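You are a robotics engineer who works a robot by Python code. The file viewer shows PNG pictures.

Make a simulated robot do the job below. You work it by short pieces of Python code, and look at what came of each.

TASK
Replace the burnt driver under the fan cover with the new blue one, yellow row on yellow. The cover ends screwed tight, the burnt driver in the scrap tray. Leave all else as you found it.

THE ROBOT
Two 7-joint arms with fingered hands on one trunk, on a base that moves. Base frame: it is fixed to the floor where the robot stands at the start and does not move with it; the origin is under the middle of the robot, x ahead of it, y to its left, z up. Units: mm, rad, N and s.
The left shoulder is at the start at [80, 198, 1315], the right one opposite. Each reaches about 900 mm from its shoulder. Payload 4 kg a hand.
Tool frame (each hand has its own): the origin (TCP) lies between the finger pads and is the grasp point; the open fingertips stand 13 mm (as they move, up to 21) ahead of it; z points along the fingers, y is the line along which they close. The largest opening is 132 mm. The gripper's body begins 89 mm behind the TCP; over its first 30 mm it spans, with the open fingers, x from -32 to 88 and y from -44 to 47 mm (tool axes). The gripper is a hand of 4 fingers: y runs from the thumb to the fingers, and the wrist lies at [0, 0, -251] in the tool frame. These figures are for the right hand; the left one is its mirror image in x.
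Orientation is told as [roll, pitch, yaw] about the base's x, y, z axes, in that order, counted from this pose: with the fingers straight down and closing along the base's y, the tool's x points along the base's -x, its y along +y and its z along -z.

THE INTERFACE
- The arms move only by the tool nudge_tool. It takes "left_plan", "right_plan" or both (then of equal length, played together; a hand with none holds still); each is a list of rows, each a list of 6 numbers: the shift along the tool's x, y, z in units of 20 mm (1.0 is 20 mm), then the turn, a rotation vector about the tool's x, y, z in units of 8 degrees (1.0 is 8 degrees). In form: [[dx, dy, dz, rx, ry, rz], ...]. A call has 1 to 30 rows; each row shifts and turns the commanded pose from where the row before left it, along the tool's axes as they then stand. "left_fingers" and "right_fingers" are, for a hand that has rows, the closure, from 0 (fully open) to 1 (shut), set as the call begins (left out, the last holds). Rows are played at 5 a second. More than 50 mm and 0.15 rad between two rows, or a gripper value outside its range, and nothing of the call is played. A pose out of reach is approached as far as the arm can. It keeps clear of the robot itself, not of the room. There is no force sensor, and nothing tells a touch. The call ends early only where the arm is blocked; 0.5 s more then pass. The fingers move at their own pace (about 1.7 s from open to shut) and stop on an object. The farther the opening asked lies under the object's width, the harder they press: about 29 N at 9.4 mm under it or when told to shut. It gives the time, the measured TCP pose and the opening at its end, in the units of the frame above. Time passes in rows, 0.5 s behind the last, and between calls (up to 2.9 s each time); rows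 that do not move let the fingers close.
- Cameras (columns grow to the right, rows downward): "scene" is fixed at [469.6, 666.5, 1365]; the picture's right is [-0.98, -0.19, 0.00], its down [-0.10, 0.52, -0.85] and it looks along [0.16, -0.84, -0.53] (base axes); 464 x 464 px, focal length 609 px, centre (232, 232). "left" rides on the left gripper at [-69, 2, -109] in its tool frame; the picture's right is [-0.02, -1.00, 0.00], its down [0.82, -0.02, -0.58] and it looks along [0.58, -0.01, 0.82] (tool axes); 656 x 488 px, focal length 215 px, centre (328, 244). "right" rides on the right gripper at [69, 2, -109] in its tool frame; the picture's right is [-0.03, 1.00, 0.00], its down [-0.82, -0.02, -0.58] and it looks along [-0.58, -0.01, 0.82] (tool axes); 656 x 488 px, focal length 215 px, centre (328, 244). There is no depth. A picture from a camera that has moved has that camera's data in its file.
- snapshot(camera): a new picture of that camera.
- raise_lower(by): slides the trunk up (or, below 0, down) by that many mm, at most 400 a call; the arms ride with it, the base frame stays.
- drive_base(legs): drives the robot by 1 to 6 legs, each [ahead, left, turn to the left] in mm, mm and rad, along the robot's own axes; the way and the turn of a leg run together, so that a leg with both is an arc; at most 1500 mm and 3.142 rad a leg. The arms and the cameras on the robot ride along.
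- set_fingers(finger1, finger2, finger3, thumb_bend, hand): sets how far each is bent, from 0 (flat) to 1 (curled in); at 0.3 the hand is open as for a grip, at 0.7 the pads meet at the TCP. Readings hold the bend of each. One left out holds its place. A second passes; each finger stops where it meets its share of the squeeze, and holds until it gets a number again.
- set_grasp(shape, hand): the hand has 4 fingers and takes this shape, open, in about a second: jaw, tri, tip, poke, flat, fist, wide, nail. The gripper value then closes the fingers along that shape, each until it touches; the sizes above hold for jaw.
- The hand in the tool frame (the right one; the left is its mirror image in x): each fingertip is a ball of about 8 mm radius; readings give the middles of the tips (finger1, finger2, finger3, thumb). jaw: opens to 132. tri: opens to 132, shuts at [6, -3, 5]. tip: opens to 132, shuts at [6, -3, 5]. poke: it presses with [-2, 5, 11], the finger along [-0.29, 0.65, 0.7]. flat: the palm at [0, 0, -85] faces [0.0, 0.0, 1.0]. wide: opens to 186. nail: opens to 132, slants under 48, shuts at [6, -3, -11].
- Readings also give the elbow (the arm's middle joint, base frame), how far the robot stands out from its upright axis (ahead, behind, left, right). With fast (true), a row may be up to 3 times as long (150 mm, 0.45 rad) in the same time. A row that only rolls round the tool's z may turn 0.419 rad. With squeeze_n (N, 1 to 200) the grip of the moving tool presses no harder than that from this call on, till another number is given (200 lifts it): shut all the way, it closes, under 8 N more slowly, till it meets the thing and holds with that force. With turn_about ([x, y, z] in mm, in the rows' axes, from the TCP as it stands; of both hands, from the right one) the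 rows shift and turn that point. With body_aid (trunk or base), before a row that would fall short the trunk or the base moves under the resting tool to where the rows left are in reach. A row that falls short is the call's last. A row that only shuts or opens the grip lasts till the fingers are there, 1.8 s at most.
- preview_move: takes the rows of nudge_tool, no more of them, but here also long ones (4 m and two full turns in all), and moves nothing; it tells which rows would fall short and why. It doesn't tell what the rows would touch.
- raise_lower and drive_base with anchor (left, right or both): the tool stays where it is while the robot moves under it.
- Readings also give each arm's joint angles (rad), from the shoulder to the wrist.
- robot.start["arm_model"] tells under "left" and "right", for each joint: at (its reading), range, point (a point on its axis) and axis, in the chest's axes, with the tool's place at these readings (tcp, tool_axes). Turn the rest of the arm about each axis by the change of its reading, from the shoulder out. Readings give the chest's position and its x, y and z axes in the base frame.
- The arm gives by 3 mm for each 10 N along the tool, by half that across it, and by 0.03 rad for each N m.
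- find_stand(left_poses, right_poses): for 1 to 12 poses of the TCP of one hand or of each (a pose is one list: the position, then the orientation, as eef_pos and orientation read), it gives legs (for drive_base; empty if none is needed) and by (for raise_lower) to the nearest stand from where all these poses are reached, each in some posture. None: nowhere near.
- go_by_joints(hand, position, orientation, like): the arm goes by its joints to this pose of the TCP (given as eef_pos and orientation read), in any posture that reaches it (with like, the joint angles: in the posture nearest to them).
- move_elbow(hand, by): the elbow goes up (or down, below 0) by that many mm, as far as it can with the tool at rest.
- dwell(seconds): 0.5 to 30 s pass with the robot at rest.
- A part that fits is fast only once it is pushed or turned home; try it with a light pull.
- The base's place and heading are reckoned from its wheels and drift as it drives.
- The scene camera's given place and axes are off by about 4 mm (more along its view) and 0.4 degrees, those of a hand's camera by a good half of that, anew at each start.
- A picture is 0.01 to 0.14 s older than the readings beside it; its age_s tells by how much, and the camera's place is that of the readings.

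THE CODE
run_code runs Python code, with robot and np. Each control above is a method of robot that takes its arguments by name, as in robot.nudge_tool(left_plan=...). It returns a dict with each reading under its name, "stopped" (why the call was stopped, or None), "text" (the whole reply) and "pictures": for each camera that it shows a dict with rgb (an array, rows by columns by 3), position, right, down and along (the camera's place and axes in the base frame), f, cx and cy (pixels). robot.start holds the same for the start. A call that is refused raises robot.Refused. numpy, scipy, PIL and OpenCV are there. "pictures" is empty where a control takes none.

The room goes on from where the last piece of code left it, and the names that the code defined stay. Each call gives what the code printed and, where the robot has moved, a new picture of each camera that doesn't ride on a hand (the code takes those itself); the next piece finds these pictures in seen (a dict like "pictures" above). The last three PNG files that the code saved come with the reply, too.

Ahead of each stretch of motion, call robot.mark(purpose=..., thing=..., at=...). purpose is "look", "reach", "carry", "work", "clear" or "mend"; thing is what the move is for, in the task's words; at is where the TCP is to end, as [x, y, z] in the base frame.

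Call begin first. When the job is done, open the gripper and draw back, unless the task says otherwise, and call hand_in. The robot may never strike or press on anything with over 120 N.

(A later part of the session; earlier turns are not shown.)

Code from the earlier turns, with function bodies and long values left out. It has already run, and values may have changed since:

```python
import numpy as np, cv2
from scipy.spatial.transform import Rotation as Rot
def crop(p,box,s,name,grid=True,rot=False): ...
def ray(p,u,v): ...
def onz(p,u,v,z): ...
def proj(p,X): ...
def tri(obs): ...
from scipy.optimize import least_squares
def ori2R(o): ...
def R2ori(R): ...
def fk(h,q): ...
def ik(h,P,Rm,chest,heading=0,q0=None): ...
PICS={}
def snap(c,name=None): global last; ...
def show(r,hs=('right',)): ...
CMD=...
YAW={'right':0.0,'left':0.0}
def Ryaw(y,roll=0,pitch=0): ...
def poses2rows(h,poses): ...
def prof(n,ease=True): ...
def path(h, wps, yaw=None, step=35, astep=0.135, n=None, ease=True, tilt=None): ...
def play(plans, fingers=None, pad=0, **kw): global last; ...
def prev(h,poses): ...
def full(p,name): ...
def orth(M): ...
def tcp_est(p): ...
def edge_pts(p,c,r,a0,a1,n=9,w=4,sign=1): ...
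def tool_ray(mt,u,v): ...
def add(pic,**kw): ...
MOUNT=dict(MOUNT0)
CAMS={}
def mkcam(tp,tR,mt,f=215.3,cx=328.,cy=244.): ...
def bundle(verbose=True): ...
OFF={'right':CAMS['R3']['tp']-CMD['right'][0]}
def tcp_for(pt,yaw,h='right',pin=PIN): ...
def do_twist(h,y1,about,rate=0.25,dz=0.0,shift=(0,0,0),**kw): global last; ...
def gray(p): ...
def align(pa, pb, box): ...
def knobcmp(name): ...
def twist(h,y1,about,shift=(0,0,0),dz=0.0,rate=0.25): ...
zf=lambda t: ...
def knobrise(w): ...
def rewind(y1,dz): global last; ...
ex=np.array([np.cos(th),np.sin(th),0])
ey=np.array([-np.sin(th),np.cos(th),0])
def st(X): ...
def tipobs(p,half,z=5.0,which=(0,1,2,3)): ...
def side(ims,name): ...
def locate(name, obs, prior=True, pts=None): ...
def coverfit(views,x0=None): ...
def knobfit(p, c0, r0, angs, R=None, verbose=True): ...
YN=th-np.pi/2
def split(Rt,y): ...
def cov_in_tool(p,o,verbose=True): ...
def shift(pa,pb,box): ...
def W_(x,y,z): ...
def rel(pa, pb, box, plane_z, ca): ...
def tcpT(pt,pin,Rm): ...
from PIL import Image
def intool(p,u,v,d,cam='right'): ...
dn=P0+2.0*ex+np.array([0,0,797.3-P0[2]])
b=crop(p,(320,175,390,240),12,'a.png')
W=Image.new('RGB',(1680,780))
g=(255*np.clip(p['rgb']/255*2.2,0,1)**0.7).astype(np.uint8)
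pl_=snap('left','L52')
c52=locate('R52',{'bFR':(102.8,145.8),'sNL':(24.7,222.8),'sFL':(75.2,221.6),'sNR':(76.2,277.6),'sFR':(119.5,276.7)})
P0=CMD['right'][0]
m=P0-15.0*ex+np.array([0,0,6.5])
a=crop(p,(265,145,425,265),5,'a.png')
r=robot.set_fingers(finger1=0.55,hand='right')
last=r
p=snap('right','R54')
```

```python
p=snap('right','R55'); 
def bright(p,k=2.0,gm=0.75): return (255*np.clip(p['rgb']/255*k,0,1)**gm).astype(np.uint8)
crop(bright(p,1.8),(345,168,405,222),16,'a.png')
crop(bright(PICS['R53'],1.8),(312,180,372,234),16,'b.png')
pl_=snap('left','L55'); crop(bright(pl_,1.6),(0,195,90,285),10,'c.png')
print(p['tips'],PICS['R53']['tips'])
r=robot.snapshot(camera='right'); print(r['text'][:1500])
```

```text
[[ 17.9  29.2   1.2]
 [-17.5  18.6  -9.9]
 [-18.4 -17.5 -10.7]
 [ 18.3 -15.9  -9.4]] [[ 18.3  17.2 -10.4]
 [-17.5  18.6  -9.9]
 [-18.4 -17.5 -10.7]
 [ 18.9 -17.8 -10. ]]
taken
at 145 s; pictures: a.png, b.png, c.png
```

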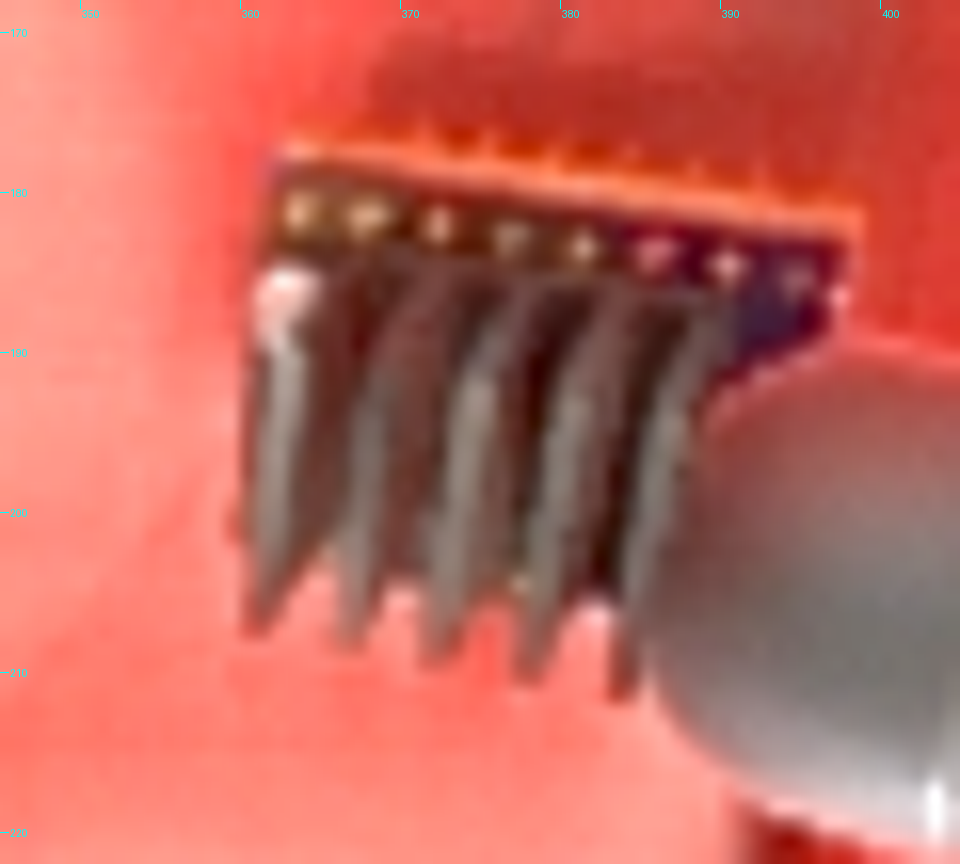

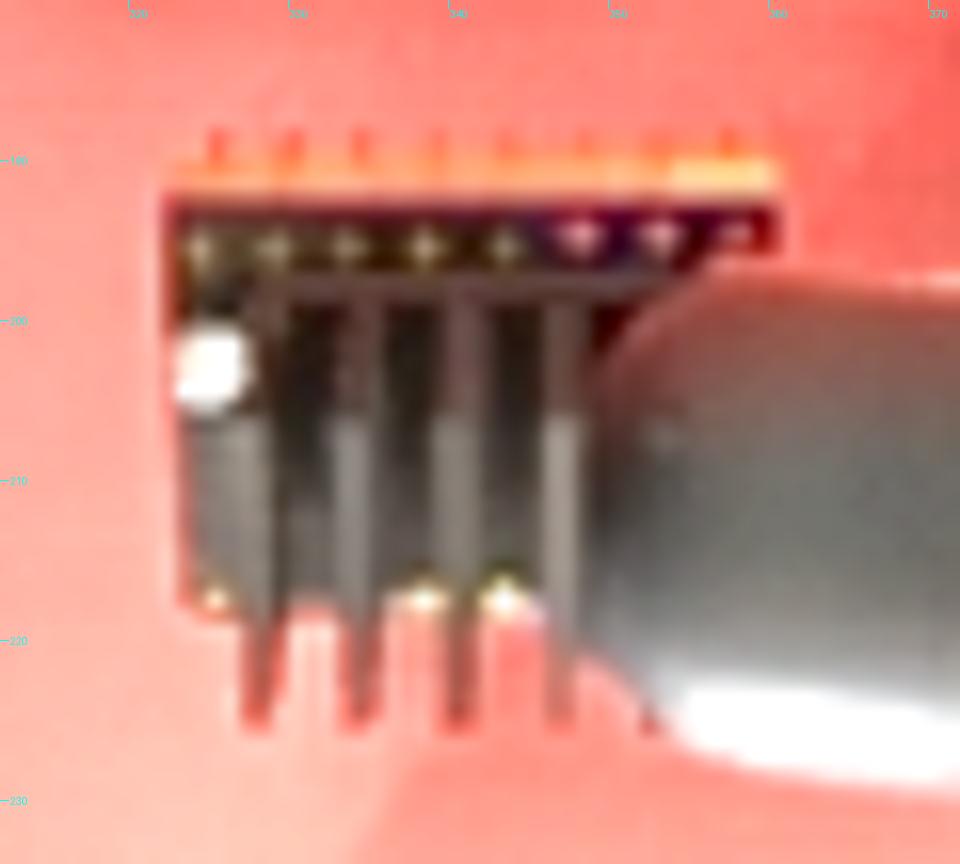

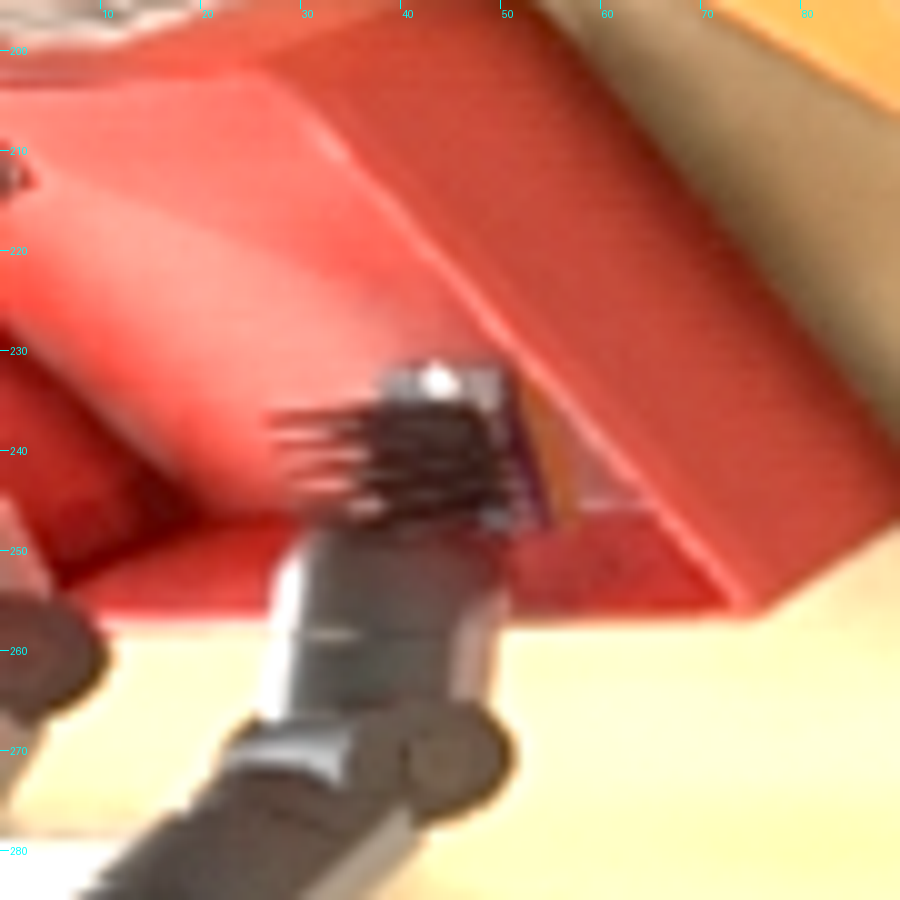

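```python
def DRV(hz=11.4,hy=5.25,fx=3.2,ox=0.0):
    D={}
    for i in range(8):
        x=(i-3.5)*2.54
        D['dy%d'%i]=np.array([x,6.35,0.3]); D['dk%d'%i]=np.array([x,-6.35,0.3])
        D['py%d'%i]=np.array([x,6.35,-10.5]); D['pk%d'%i]=np.array([x,-6.35,-10.5])
    for i in range(5):
        D['fy%d'%i]=np.array([(i-2)*fx+ox,hy,hz]); D['fk%d'%i]=np.array([(i-2)*fx+ox,-hy,hz])
    return D
def drvfit(views,p0,R0,D=None,fixtilt=False):
    D=D or DRV()
    def f(x):
        R=Rot.from_rotvec(x[3:6]).as_matrix()@R0
        res=[proj(c,x[:3]+R@D[k])-np.array(uv) for c,o in views for k,uv in o.items()]
        return np.r_[np.concatenate(res),(x[3:5]*1e3 if fixtilt else [])]
    s=least_squares(f,np.r_[p0,0,0,0]); R=Rot.from_rotvec(s.x[3:6]).as_matrix()@R0
    return s.x[:3],R,s
RS=np.array([ex,ey,[0,0,1.]]).T
def camof(name):
    b=tcp_est(PICS[name]); return mkcam(b[0],b[1],MOUNT[PICS[name]['cam']])
def px(box,s,X,Y): return (box[0]+X/s,box[1]+Y/s)
b55=(345,168,405,222); b53=(312,180,372,234)
o55={k:px(b55,16,*v) for k,v in {'dy0':(303,211),'dy1':(368,216),'dy2':(438,222),'dy3':(510,237),'dy4':(583,245),'dy5':(654,252),'dy6':(728,264),'dy7':(797,277),'fk0':(258,635),'fk1':(349,654),'fk2':(437,663),'fk3':(530,685),'fk4':(622,700),'fy2':(478,378),'fy3':(575,397),'fy4':(670,410)}.items()}
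o53={k:px(b53,16,*v) for k,v in {'dy0':(203,246),'dy1':(277,246),'dy2':(347,245),'dy3':(427,246),'dy4':(505,245),'dy5':(581,234),'dy6':(661,233),'dy7':(738,232),'fk0':(257,730),'fk1':(359,730),'fk2':(459,730),'fk3':(558,730),'fy1':(354,416),'fy2':(455,416),'fy3':(562,416),'dk0':(215,598),'dk3':(426,598),'dk4':(503,596)}.items()}
for nm,o in [('R53',o53),('R55',o55)]:
    c=camof(nm); P,R,s=drvfit([(c,o)],c['tp']+c['tR']@np.array([18,10,0]),RS)
    print(nm,'st',st(P),'tool',c['tR'].T@(P-c['tp']),'rot',Rot.from_matrix(RS.T@R).as_rotvec(),'rms',np.sqrt(np.mean(s.fun**2)))
    print('  pin z',[round((P+R@DRV()[k])[2],1) for k in ['py0','py7','pk0','pk7']], np.round(s.fun,1))
```

```text
R53 st [ 152.981 -109.335  811.385] tool [19.024  7.553 -4.628] rot [-0.018 -0.075  0.015] rms 0.25039889538968885
  pin z [np.float64(800.1), np.float64(801.5), np.float64(800.4), np.float64(801.7)] [-0.7  0.  -0.5 -0.   0.  -0.  -0.1 -0.2 -0.  -0.2  0.2  0.4  0.1  0.4
  0.3  0.4  0.1 -0.2 -0.  -0.2  0.1 -0.3  0.3 -0.3 -0.3  0.2  0.1  0.1
  0.1  0.  -0.2 -0.1  0.4 -0.1  0.2 -0. ]
R55 st [ 175.391 -108.701  797.198] tool [19.714 29.653 10.059] rot [ 0.001 -0.381 -0.037] rms 0.12601044727839839
  pin z [np.float64(784.2), np.float64(790.8), np.float64(784.1), np.float64(790.7)] [-0.2 -0.2  0.1  0.   0.1  0.2 -0.  -0.1 -0.1  0.  -0.   0.2 -0.1  0.1
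  0.2 -0.1  0.1  0.1 -0.1 -0.2  0.   0.2 -0.1 -0.2 -0.  -0.1 -0.   0.2
 -0.1 -0.1  0.1 -0. ]
at 145 s; pictures: none, as the robot has not moved
```

```python
for k in ['R53','R54','R55']: print(k,PICS[k]['position'],PICS[k]['along'],PICS[k]['tcp'])
p=snap('right','R56')
W=Image.new('RGB',(1500,1400))
for i,k in enumerate(['R53','R54','R55','R56']):
    W.paste(crop(PICS[k],(270,110,520,290),3,'a.png'),((i%2)*750,(i//2)*540))
    W.paste(crop(PICS[k],(100,110,175,170),5,'a.png'),(i*375,1090))
W.save('a.png')
```

```text
R53 [901.2 -47.8 915.4] [ 0.052 -0.575 -0.817] [ 906.4 -115.5  807.2]
R54 [900.9 -48.1 915.5] [ 0.052 -0.575 -0.817] [ 906.8 -115.3  807.7]
R55 [901.1 -47.9 915.8] [ 0.052 -0.575 -0.817] [ 906.8 -115.3  807.7]
at 145 s; pictures: a.png
```

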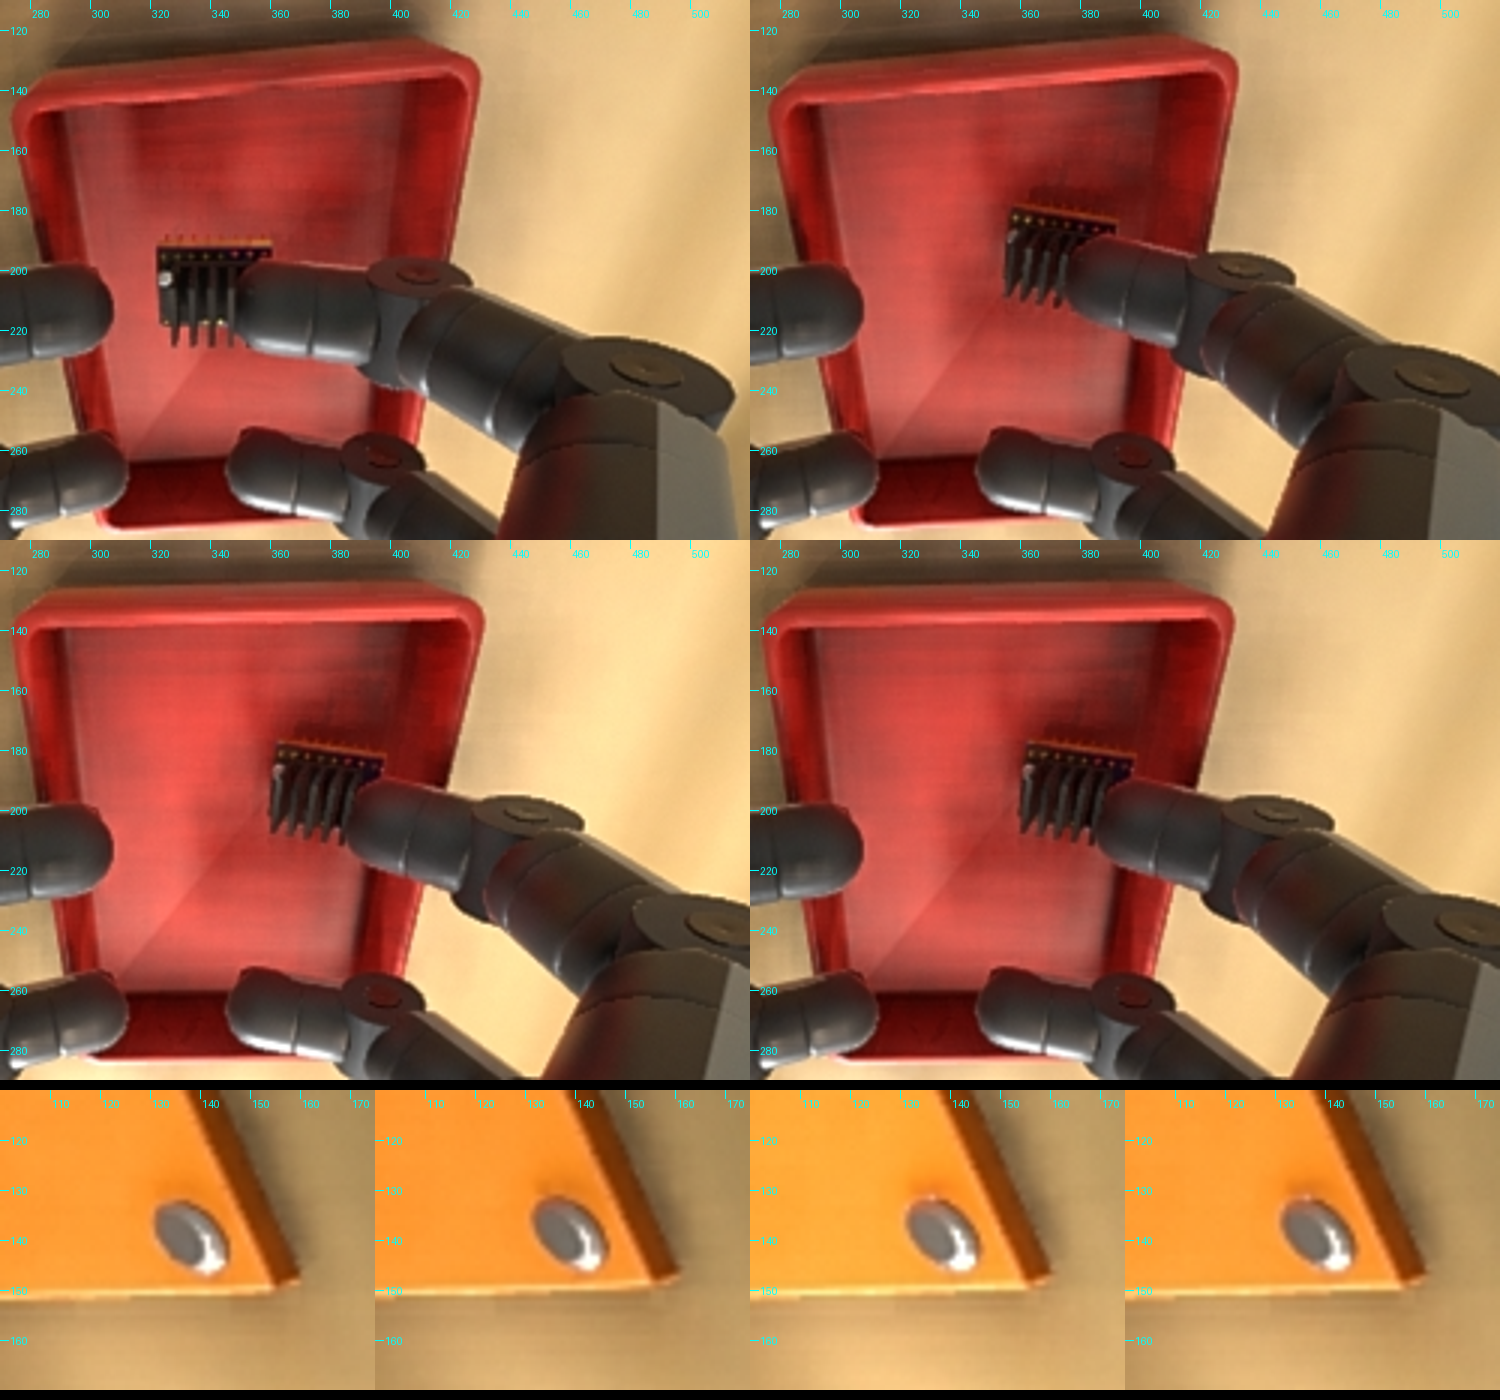

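```python
P0=CMD['right'][0]
m=P0+10.0*ex+np.array([0,0,13.])
robot.mark(purpose='clear',thing='burnt driver',at=[float(v) for v in m])
r=play({'right':path('right',[P0+5.5*ex+np.array([0,0,5.5]),m],n=4)})
p=snap('right','R57'); crop(p,(265,115,445,285),6,'b.png'); print(p['tips'],r['right_bend'])
```

```text
right rows 4 cmd [ 916.287 -113.566  816.8  ] yaw -1.45 err [-1.787 -0.034  2.8  ] [-0.     0.002 -0.003] width 35.9
[[ 18.8  30.8   3.2]
 [-17.5  18.6  -9.9]
 [-18.4 -17.5 -10.7]
 [ 19.  -17.7 -11.2]] [0.56, 0.69, 0.7, 0.55]
at 146 s; pictures: scene, b.png
```

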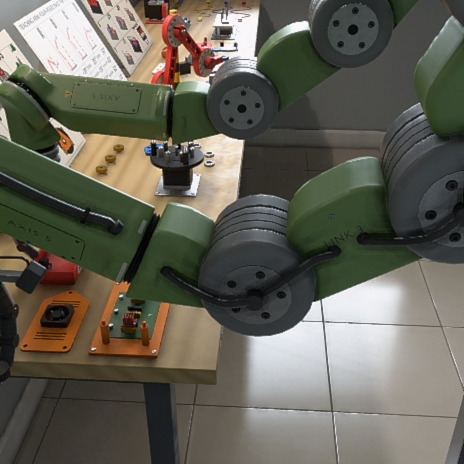

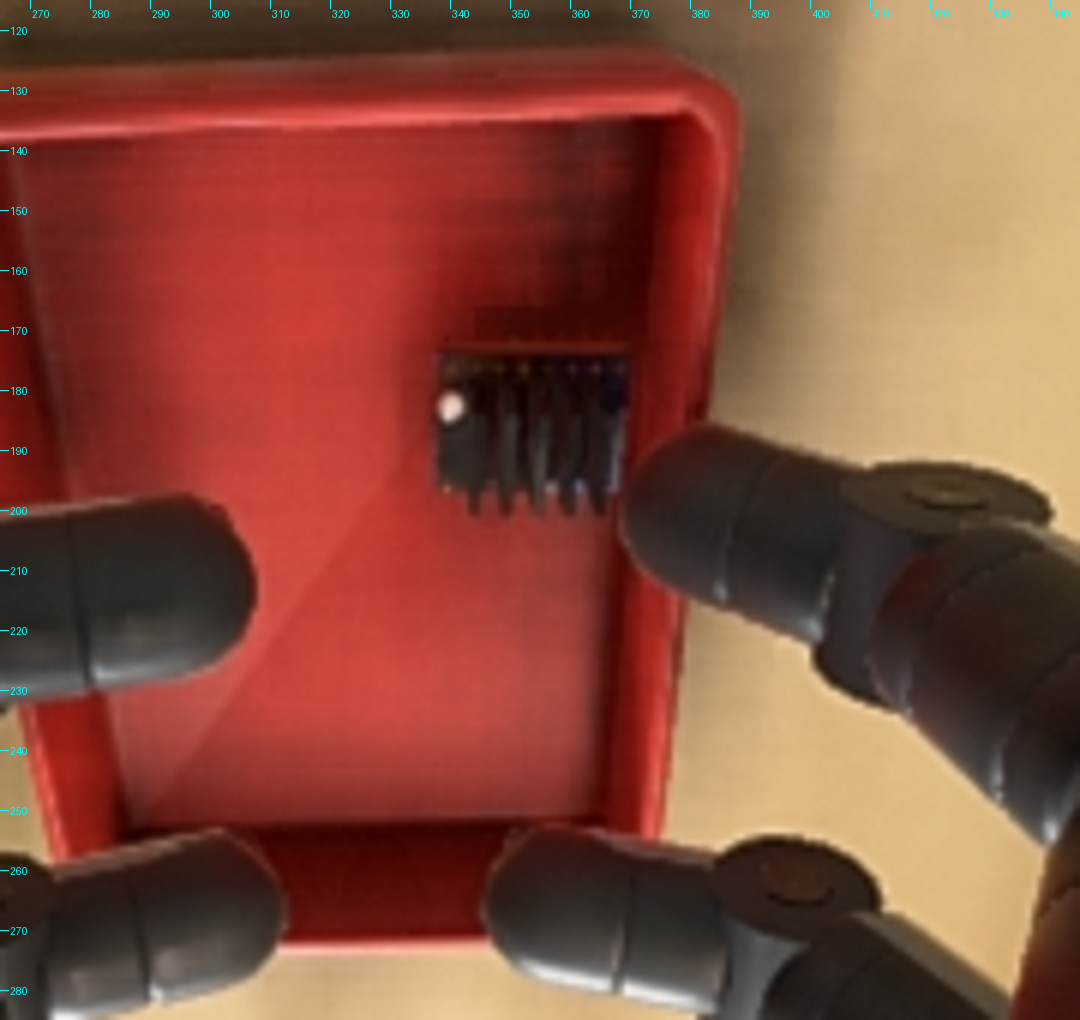

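```python
_D0=DRV
def DRV(hz=11.4,hy=5.25,hx=7.0,fx=3.2,pz=-10.5,bx=10.2,by=7.65):
    D=_D0(hz,hy,fx) if False else {}
    for i in range(8):
        x=(i-3.5)*2.54
        D['dy%d'%i]=np.array([x,6.35,0.3]); D['dk%d'%i]=np.array([x,-6.35,0.3])
        D['py%d'%i]=np.array([x,6.35,pz]); D['pk%d'%i]=np.array([x,-6.35,pz])
    for i in range(5):
        D['fy%d'%i]=np.array([(i-2)*fx,hy,hz]); D['fk%d'%i]=np.array([(i-2)*fx,-hy,hz])
    for a,sa in (('+',1),('-',-1)):
        for b,sb in (('y',1),('k',-1)):
            D['h'+a+b]=np.array([sa*hx,sb*hy,hz]); D['b'+a+b]=np.array([sa*bx,sb*by,0.])
    return D
B0=np.array([745,-153,798.])
W=Image.new('RGB',(1500,1500)); BOX={}
for i,k in enumerate(['R21','R3','R5','R50','R52','R29','R1','L21','L22']):
    c=CAMS[k]; u,v=proj(c,B0+[0,0,2]); box=(int(u)-31,int(v)-31,int(u)+31,int(v)+31); BOX[k]=box
    W.paste(crop(PICS[k],box,8,'a.png'),((i%3)*500,(i//3)*500)); print(k,box)
W.save('a.png')
```

```text
R21 (293, 187, 355, 249)
R3 (311, 221, 373, 283)
R5 (312, 238, 374, 300)
R50 (64, 209, 126, 271)
R52 (29, 232, 91, 294)
R29 (289, 271, 351, 333)
R1 (288, 192, 350, 254)
L21 (281, 267, 343, 329)
L22 (278, 301, 340, 363)
at 146 s; pictures: a.png
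```

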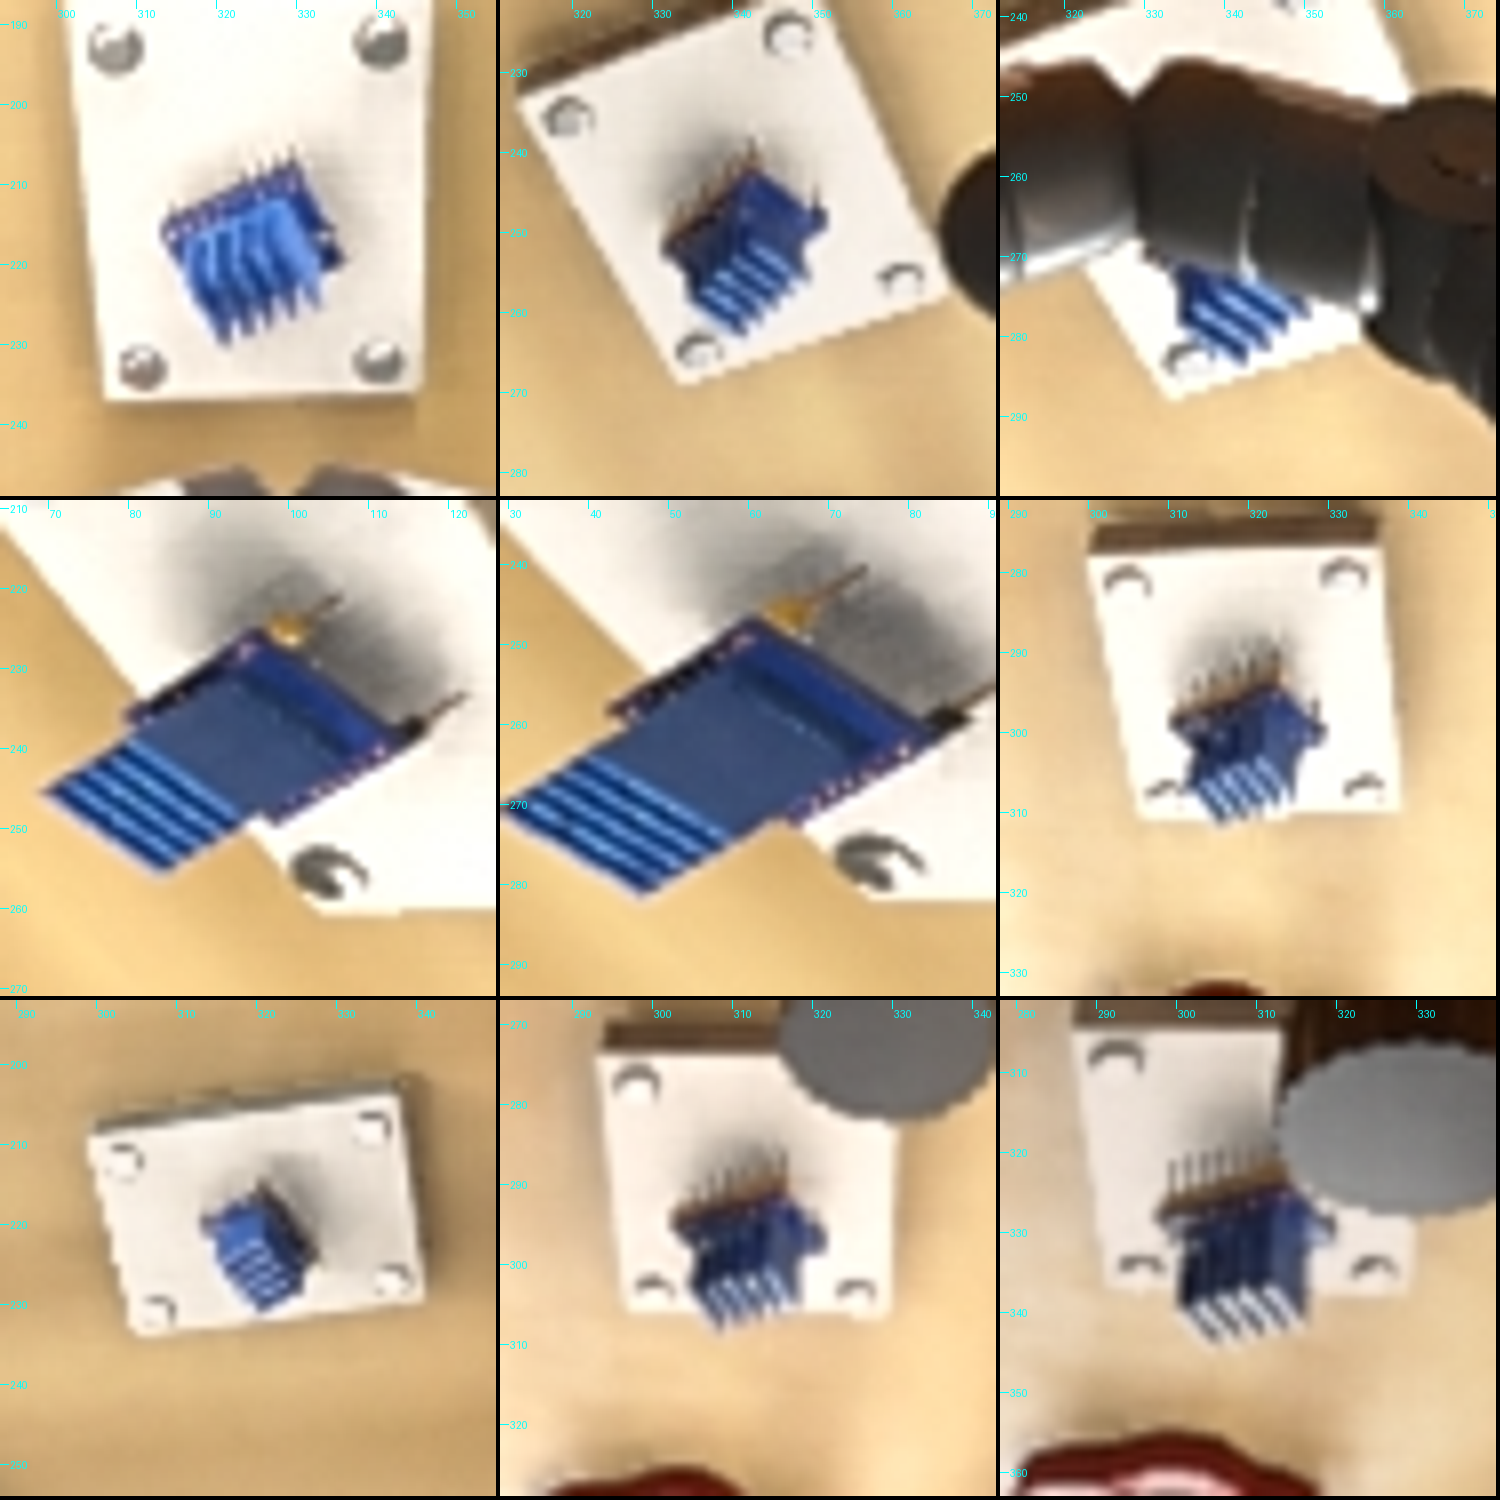

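```python
def tile(k,X,Y):
    i=['R21','R3','R5','R50','R52','R29','R1','L21','L22'].index(k); return px(BOX[k],8,X-(i%3)*500,Y-(i//3)*500)
OB={
'R50':{k:px((45,180),8,*v) for k,v in {'py7':(494,327),'pk7':(622,425),'h+y':(278,474),'h+k':(396,550),'h-y':(192,523),'h-k':(315,607),'b+y':(405,362),'b+k':(549,479),'b-y':(274,444),'b-k':(429,559)}.items()},
'R52':{k:tile('R52',*v) for k,v in {'py7':(867,566),'h+y':(597,755),'h+k':(733,836),'h-k':(646,898),'b+y':(748,616),'b-y':(606,711),'b-k':(795,829)}.items()},
'R21':{k:tile('R21',*v) for k,v in {'b+k':(161,216),'b-k':(300,161),'b-y':(343,263),'fy4':(225,345),'fy0':(317,305),'fy2':(270,325)}.items()},
'R3':{k:tile('R3',*v) for k,v in {'b+k':(828,220),'b-y':(661,249),'h-k':(742,339),'h+k':(810,277),'py7':(752,138)}.items()},
'L22':{k:tile('L22',*v) for k,v in {'py0':(1171,1158),'h-k':(1216,1343),'h+k':(1310,1325),'h-y':(1177,1307),'b-y':(1156,1216)}.items()},
}
def f(x):
    D=DRV(hz=x[4],hy=x[5],hx=x[6],pz=x[7],bx=x[8],by=x[9]); R=Rot.from_rotvec([0,0,x[3]]).as_matrix()@RS
    return np.concatenate([proj(CAMS[n],x[:3]+R@D[k])-np.array(uv) for n,o in OB.items() for k,uv in o.items()])
s=least_squares(f,np.r_[B0,0.45,11.4,5.25,7,-10.5,10.2,7.65]); print(s.x,np.sqrt(np.mean(s.fun**2))); print(np.round(s.fun,1))
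BLUE=s.x[:4].copy(); print(st(BLUE[:3]))
```

```text
[ 744.573 -152.449  797.601    0.433   12.18     5.07     6.639   -9.74
   10.042    7.44 ] 0.44756400205600116
[ 0.2 -0.2 -0.5 -0.1  0.6 -0.7  0.4  0.2  0.3  0.1 -0.5 -0.5 -0.3  0.
  1.   0.4 -0.1  0.  -0.  -0.3  0.1  0.3 -0.7 -0.2  0.4  0.7 -0.4 -0.4
 -0.2  0.6  0.4 -0.4  0.6 -0.4 -0.3  1.8 -0.3  0.9  0.5 -0.3  0.  -0.4
 -0.2 -0.2  0.  -0.3  0.2  0.4 -0.2  0.5  0.1 -0.2 -0.2  0.5 -0.2  0.1
  0.3 -0.1 -0.5  0.5 -0.8 -0.  -0.1  0.1 -0.2  0.3]
[ -20.039 -145.     797.601]
at 146 s; pictures: none, as the robot has not moved
```

```python
YB=YN+BLUE[3]
OFF['right']=np.array([-1.0,-0.6,2.1])
PIN=np.array([18.3,0,5.3])
G=tcpT([BLUE[0],BLUE[1],807.0],PIN,Ryaw(YB)); print(G)
P0=CMD['right'][0]
hov=G+np.array([0,0,21.])
pl=path('right',[P0+np.array([-4,0,24.]),(835,-140,856),hov+np.array([8,2,10]),hov],yaw=YB,step=30)
print(len(pl[0])); prev('right',pl[0])
robot.mark(purpose='reach',thing='new blue driver',at=[float(v) for v in G])
r=play({'right':pl},fingers={'right':0.6})
p=snap('right','R58'); Image.fromarray(p['rgb']).resize((1312,976),Image.BICUBIC).save('r.png')
crop(p,(283,135,373,225),12,'a.png'); print(p['tips'],r['right_bend'])
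```

```text
[ 755.196 -167.414  810.2  ]
10
every row is in reach
right fingertips at the last pose, as now bent (base frame): [[771.0, -136.0, 829.0], [779.0, -174.0, 843.0], [748.0, -193.0, 843.0], [729.0, -161.0, 843.0]]
right rows 10 cmd [ 755.196 -167.414  831.2  ] yaw -1.017 err [-1.596 -2.086  1.1  ] [ 0.003 -0.003 -0.003] width 52.2
[[ 17.9  34.6  -7.8]
 [-17.7  34.1  -7.5]
 [-18.4 -34.1  -8.1]
 [ 19.2 -34.   -6.5]] [0.56, 0.57, 0.57, 0.4]
at 149 s; pictures: scene, r.png, a.png
```

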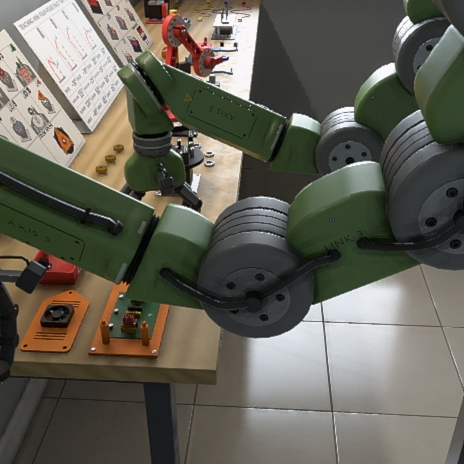

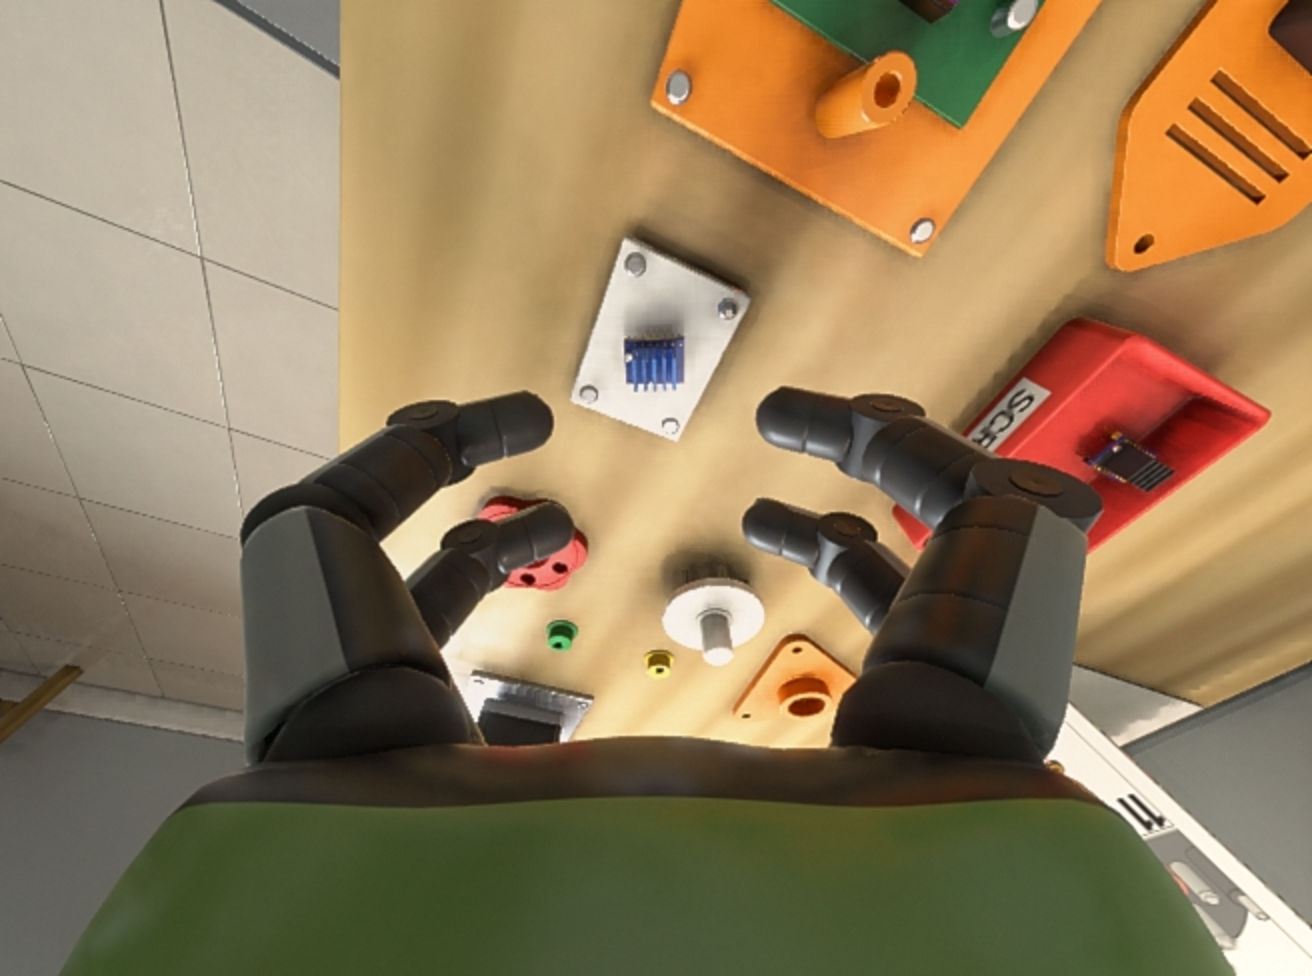

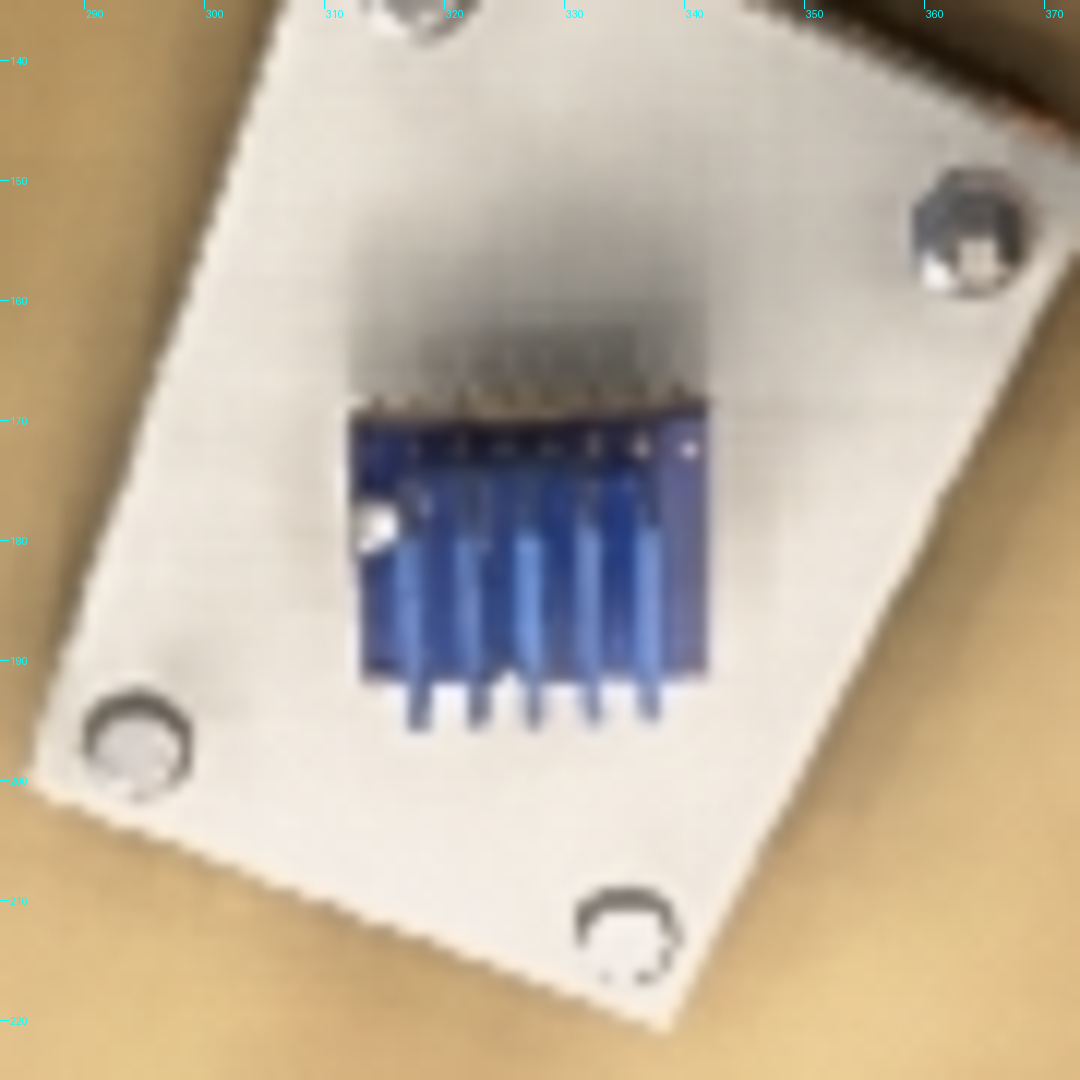

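```python
b58=(283,135)
o=dict(sFL=px(b58,12,968,234),sNR=px(b58,12,137,747),sFR=px(b58,12,628,938),sNL=(317.7,132.3),bNR=(339.3,43.5),bFR=(461.5,115.3))
c=locate('R58',o)
OB['R58']={k:px(b58,12,*v) for k,v in {'b-k':(363,682),'b+k':(709,680),'fk0':(420,731),'fk1':(478,728),'fk2':(535,726),'fk3':(592,724),'fk4':(649,721),'fy2':(529,534),'fy3':(589,530),'fy4':(650,528),'fy1':(468,536),'fy0':(408,538),'dy7':(689,448),'dy6':(641,445),'dy5':(595,447),'b-y':(351,424),'b+y':(709,417)}.items()}
def f(x):
    D=DRV(hz=x[4],hy=x[5],hx=x[6],pz=x[7],bx=x[8],by=x[9],fx=x[10]); R=Rot.from_rotvec([0,0,x[3]]).as_matrix()@RS
    return np.concatenate([proj(CAMS[n],x[:3]+R@D[k])-np.array(uv) for n,o in OB.items() for k,uv in o.items()])
s=least_squares(f,np.r_[B0,0.45,11.4,5.25,7,-10.5,10.2,7.65,3.2],loss='soft_l1',f_scale=0.5); print(s.x,np.sqrt(np.mean(s.fun**2))); print(np.round(s.fun[-34:],1))
DIM=dict(hz=s.x[4],hy=s.x[5],hx=s.x[6],pz=s.x[7],bx=s.x[8],by=s.x[9],fx=s.x[10]); DD=DRV(**DIM)
P,R,s2=drvfit([(c,OB['R58'])],s.x[:3],RS,DD,fixtilt=True); print('single view',P,Rot.from_matrix(RS.T@R).as_rotvec())
print('in tool',c['tR'].T@(s.x[:3]-c['tp']))
BLUE=s.x[:4].copy()
r=robot.set_fingers(finger1=0.62,thumb_bend=0.62,finger2=0.58,finger3=0.58,hand='right'); last=r; print(r['right_fingertips'],r['right_bend'])
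```

```text
R58 tp [ 754.516 -168.879  832.107] ori [ 0.003  0.002 -1.02 ] d [ 0.605  0.24  -0.467 -0.025  0.099 -0.728] res [ 0.5 -0.1 -0.1 -0.2 -0.1 -0.1 -0.1  0.2  0.  -0.1 -0.2  0.1]
[ 744.556 -152.352  797.595    0.43    12.139    5.204    6.593   -9.695
   10.05     7.422    3.142] 0.4010293914479453
[ 0.1  0.3 -0.2 -0.3 -0.1 -0.1 -0.1  0.  -0.   0.1  0.   0.1  0.1  0.2
  0.   0.2  0.1  0.4  0.   0.5  0.1  0.2  0.   0.2 -0.  -0.6  0.2 -0.2
  0.2 -0.3 -0.4  0.5  0.1  0.2]
single view [ 744.61  -152.45   797.078] [-0.    -0.     0.425]
in tool [19.221  0.071 34.554]
[[18.8, 18.3, 2.0], [-18.0, 26.8, 3.9], [-18.2, -28.2, 2.5], [18.7, -17.8, 2.8]] [0.65, 0.59, 0.59, 0.61]
at 150 s; pictures: scene
```

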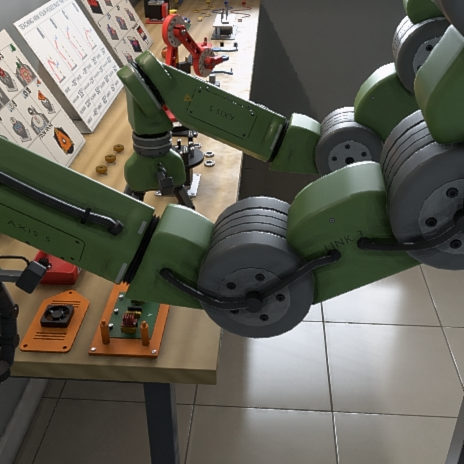

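```python
G=np.array([754.95,-167.0,810.4])
robot.mark(purpose='reach',thing='new blue driver',at=[float(v) for v in G])
r=play({'right':path('right',[G],n=4)})
p=snap('right','R59'); crop(p,(278,150,378,235),12,'a.png'); print(p['tips'],r['right_bend'])
Image.fromarray(p['rgb']).resize((1312,976),Image.BICUBIC).save('r.png')
```

```text
right rows 4 cmd [ 754.95 -167.    810.4 ] yaw -1.017 err [-0.25  0.9   2.2 ] [ 0.003 -0.001 -0.003] width 27.8
[[ 18.4  21.3   5. ]
 [-17.9  29.    5. ]
 [-18.2 -29.5   5.4]
 [ 19.2 -21.5   4.8]] [0.62, 0.57, 0.57, 0.62]
at 151 s; pictures: scene, a.png, r.png
```

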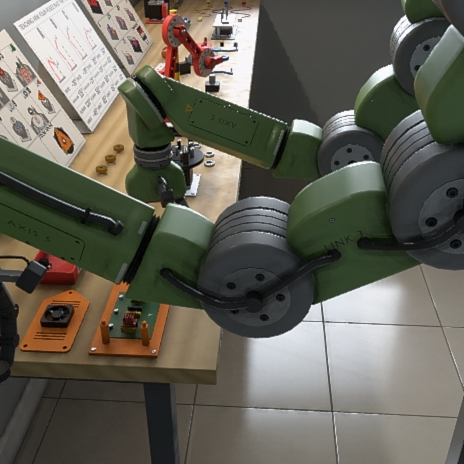

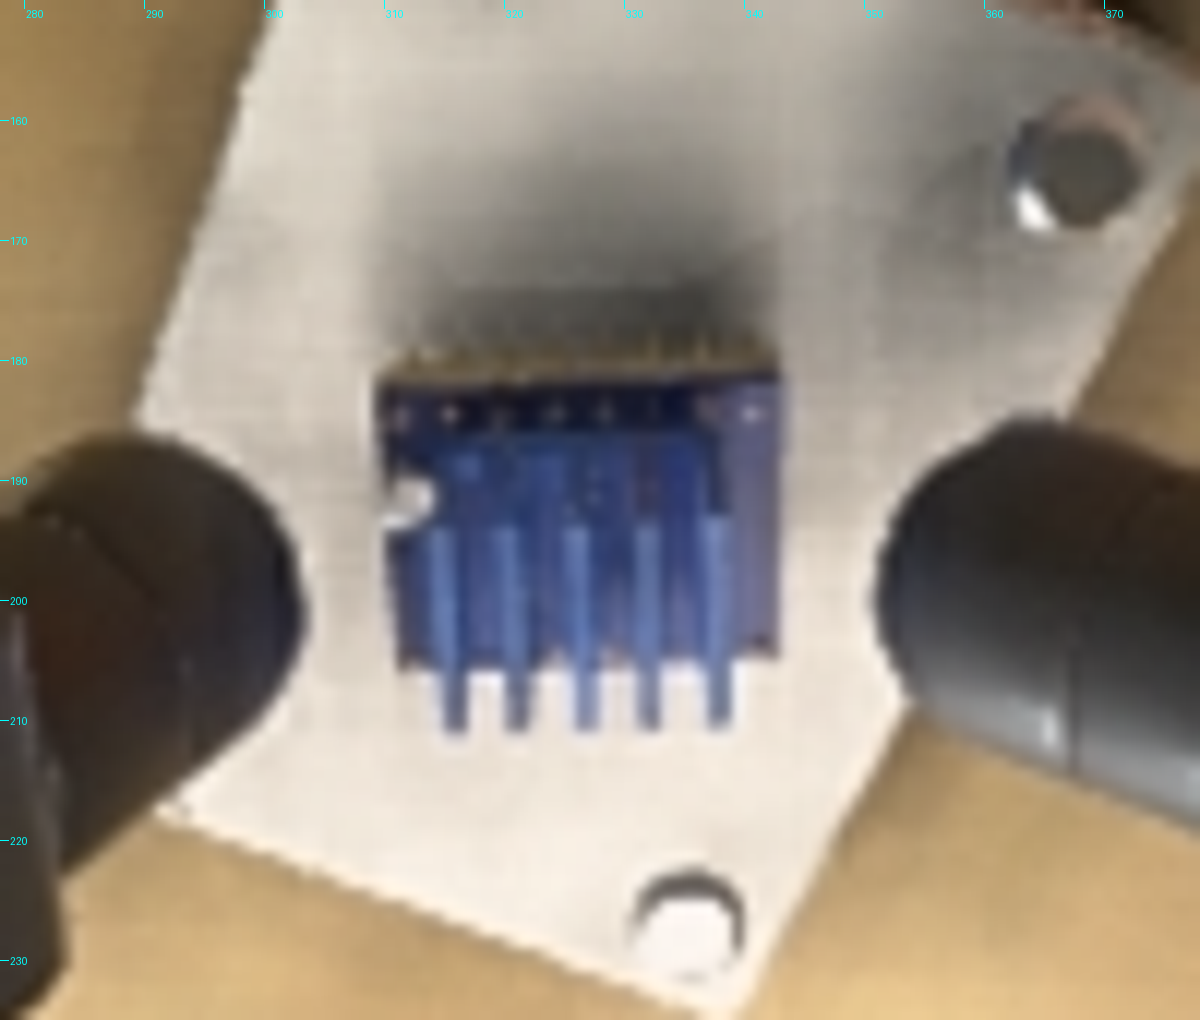

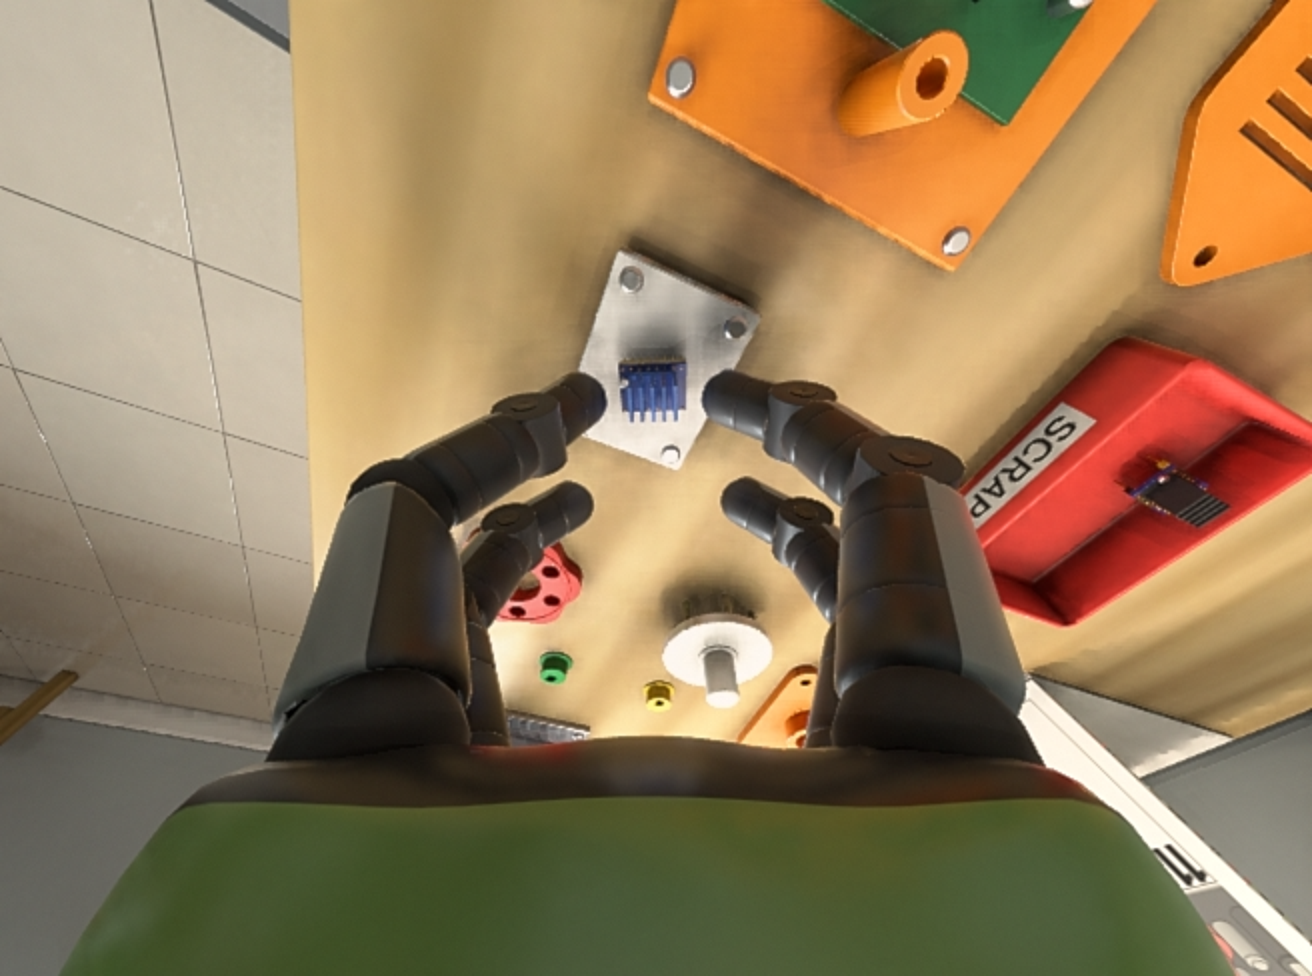

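```python
b59=(278,150)
c=locate('R59',dict(sFL=px(b59,12,1076,168),sFR=px(b59,12,690,926),sNL=(315.4,139.7),bNR=(340.2,39),bFR=(478.4,120.8)))
o59={k:px(b59,12,*v) for k,v in {'b-k':(398,670),'b+k':(779,660),'fk0':(455,736),'fk1':(517,733),'fk2':(587,732),'fk3':(649,731),'fk4':(719,729),'fy0':(442,529),'fy1':(508,527),'fy2':(577,526),'fy3':(649,523),'fy4':(714,516),'dy7':(752,413),'dy1':(451,413),'dy3':(555,413),'dy4':(605,413)}.items()}
P,R,s2=drvfit([(c,o59)],BLUE[:3],RS,DD,fixtilt=True); print(P,Rot.from_matrix(RS.T@R).as_rotvec(),'tool',c['tR'].T@(P-c['tp']),'BLUE in tool',c['tR'].T@(BLUE[:3]-c['tp']))
robot.mark(purpose='reach',thing='new blue driver',at=[float(v) for v in G])
r=robot.set_fingers(finger1=0.684,thumb_bend=0.668,hand='right'); last=r; print(r['right_fingertips'],r['right_bend'])
p=snap('right','R60'); crop(p,(278,150,378,235),12,'a.png')
```

```text
R59 tp [ 754.415 -167.653  812.398] ori [ 0.001  0.003 -1.02 ] d [ 0.    -0.593 -0.767 -0.257  0.605 -0.239] res [ 0.2  0.1 -0.1 -0.2  0.2  0.3 -0.  -0.2 -0.2 -0. ]
[ 744.661 -152.521  797.465] [-0.    -0.     0.432] tool [17.962 -0.403 14.978] BLUE in tool [18.161 -0.403 14.849]
[[18.2, 11.7, 4.4], [-17.9, 29.0, 5.0], [-18.2, -29.5, 5.4], [17.4, -15.0, 5.0]] [0.68, 0.57, 0.57, 0.65]
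at 152 s; pictures: scene, a.png
```

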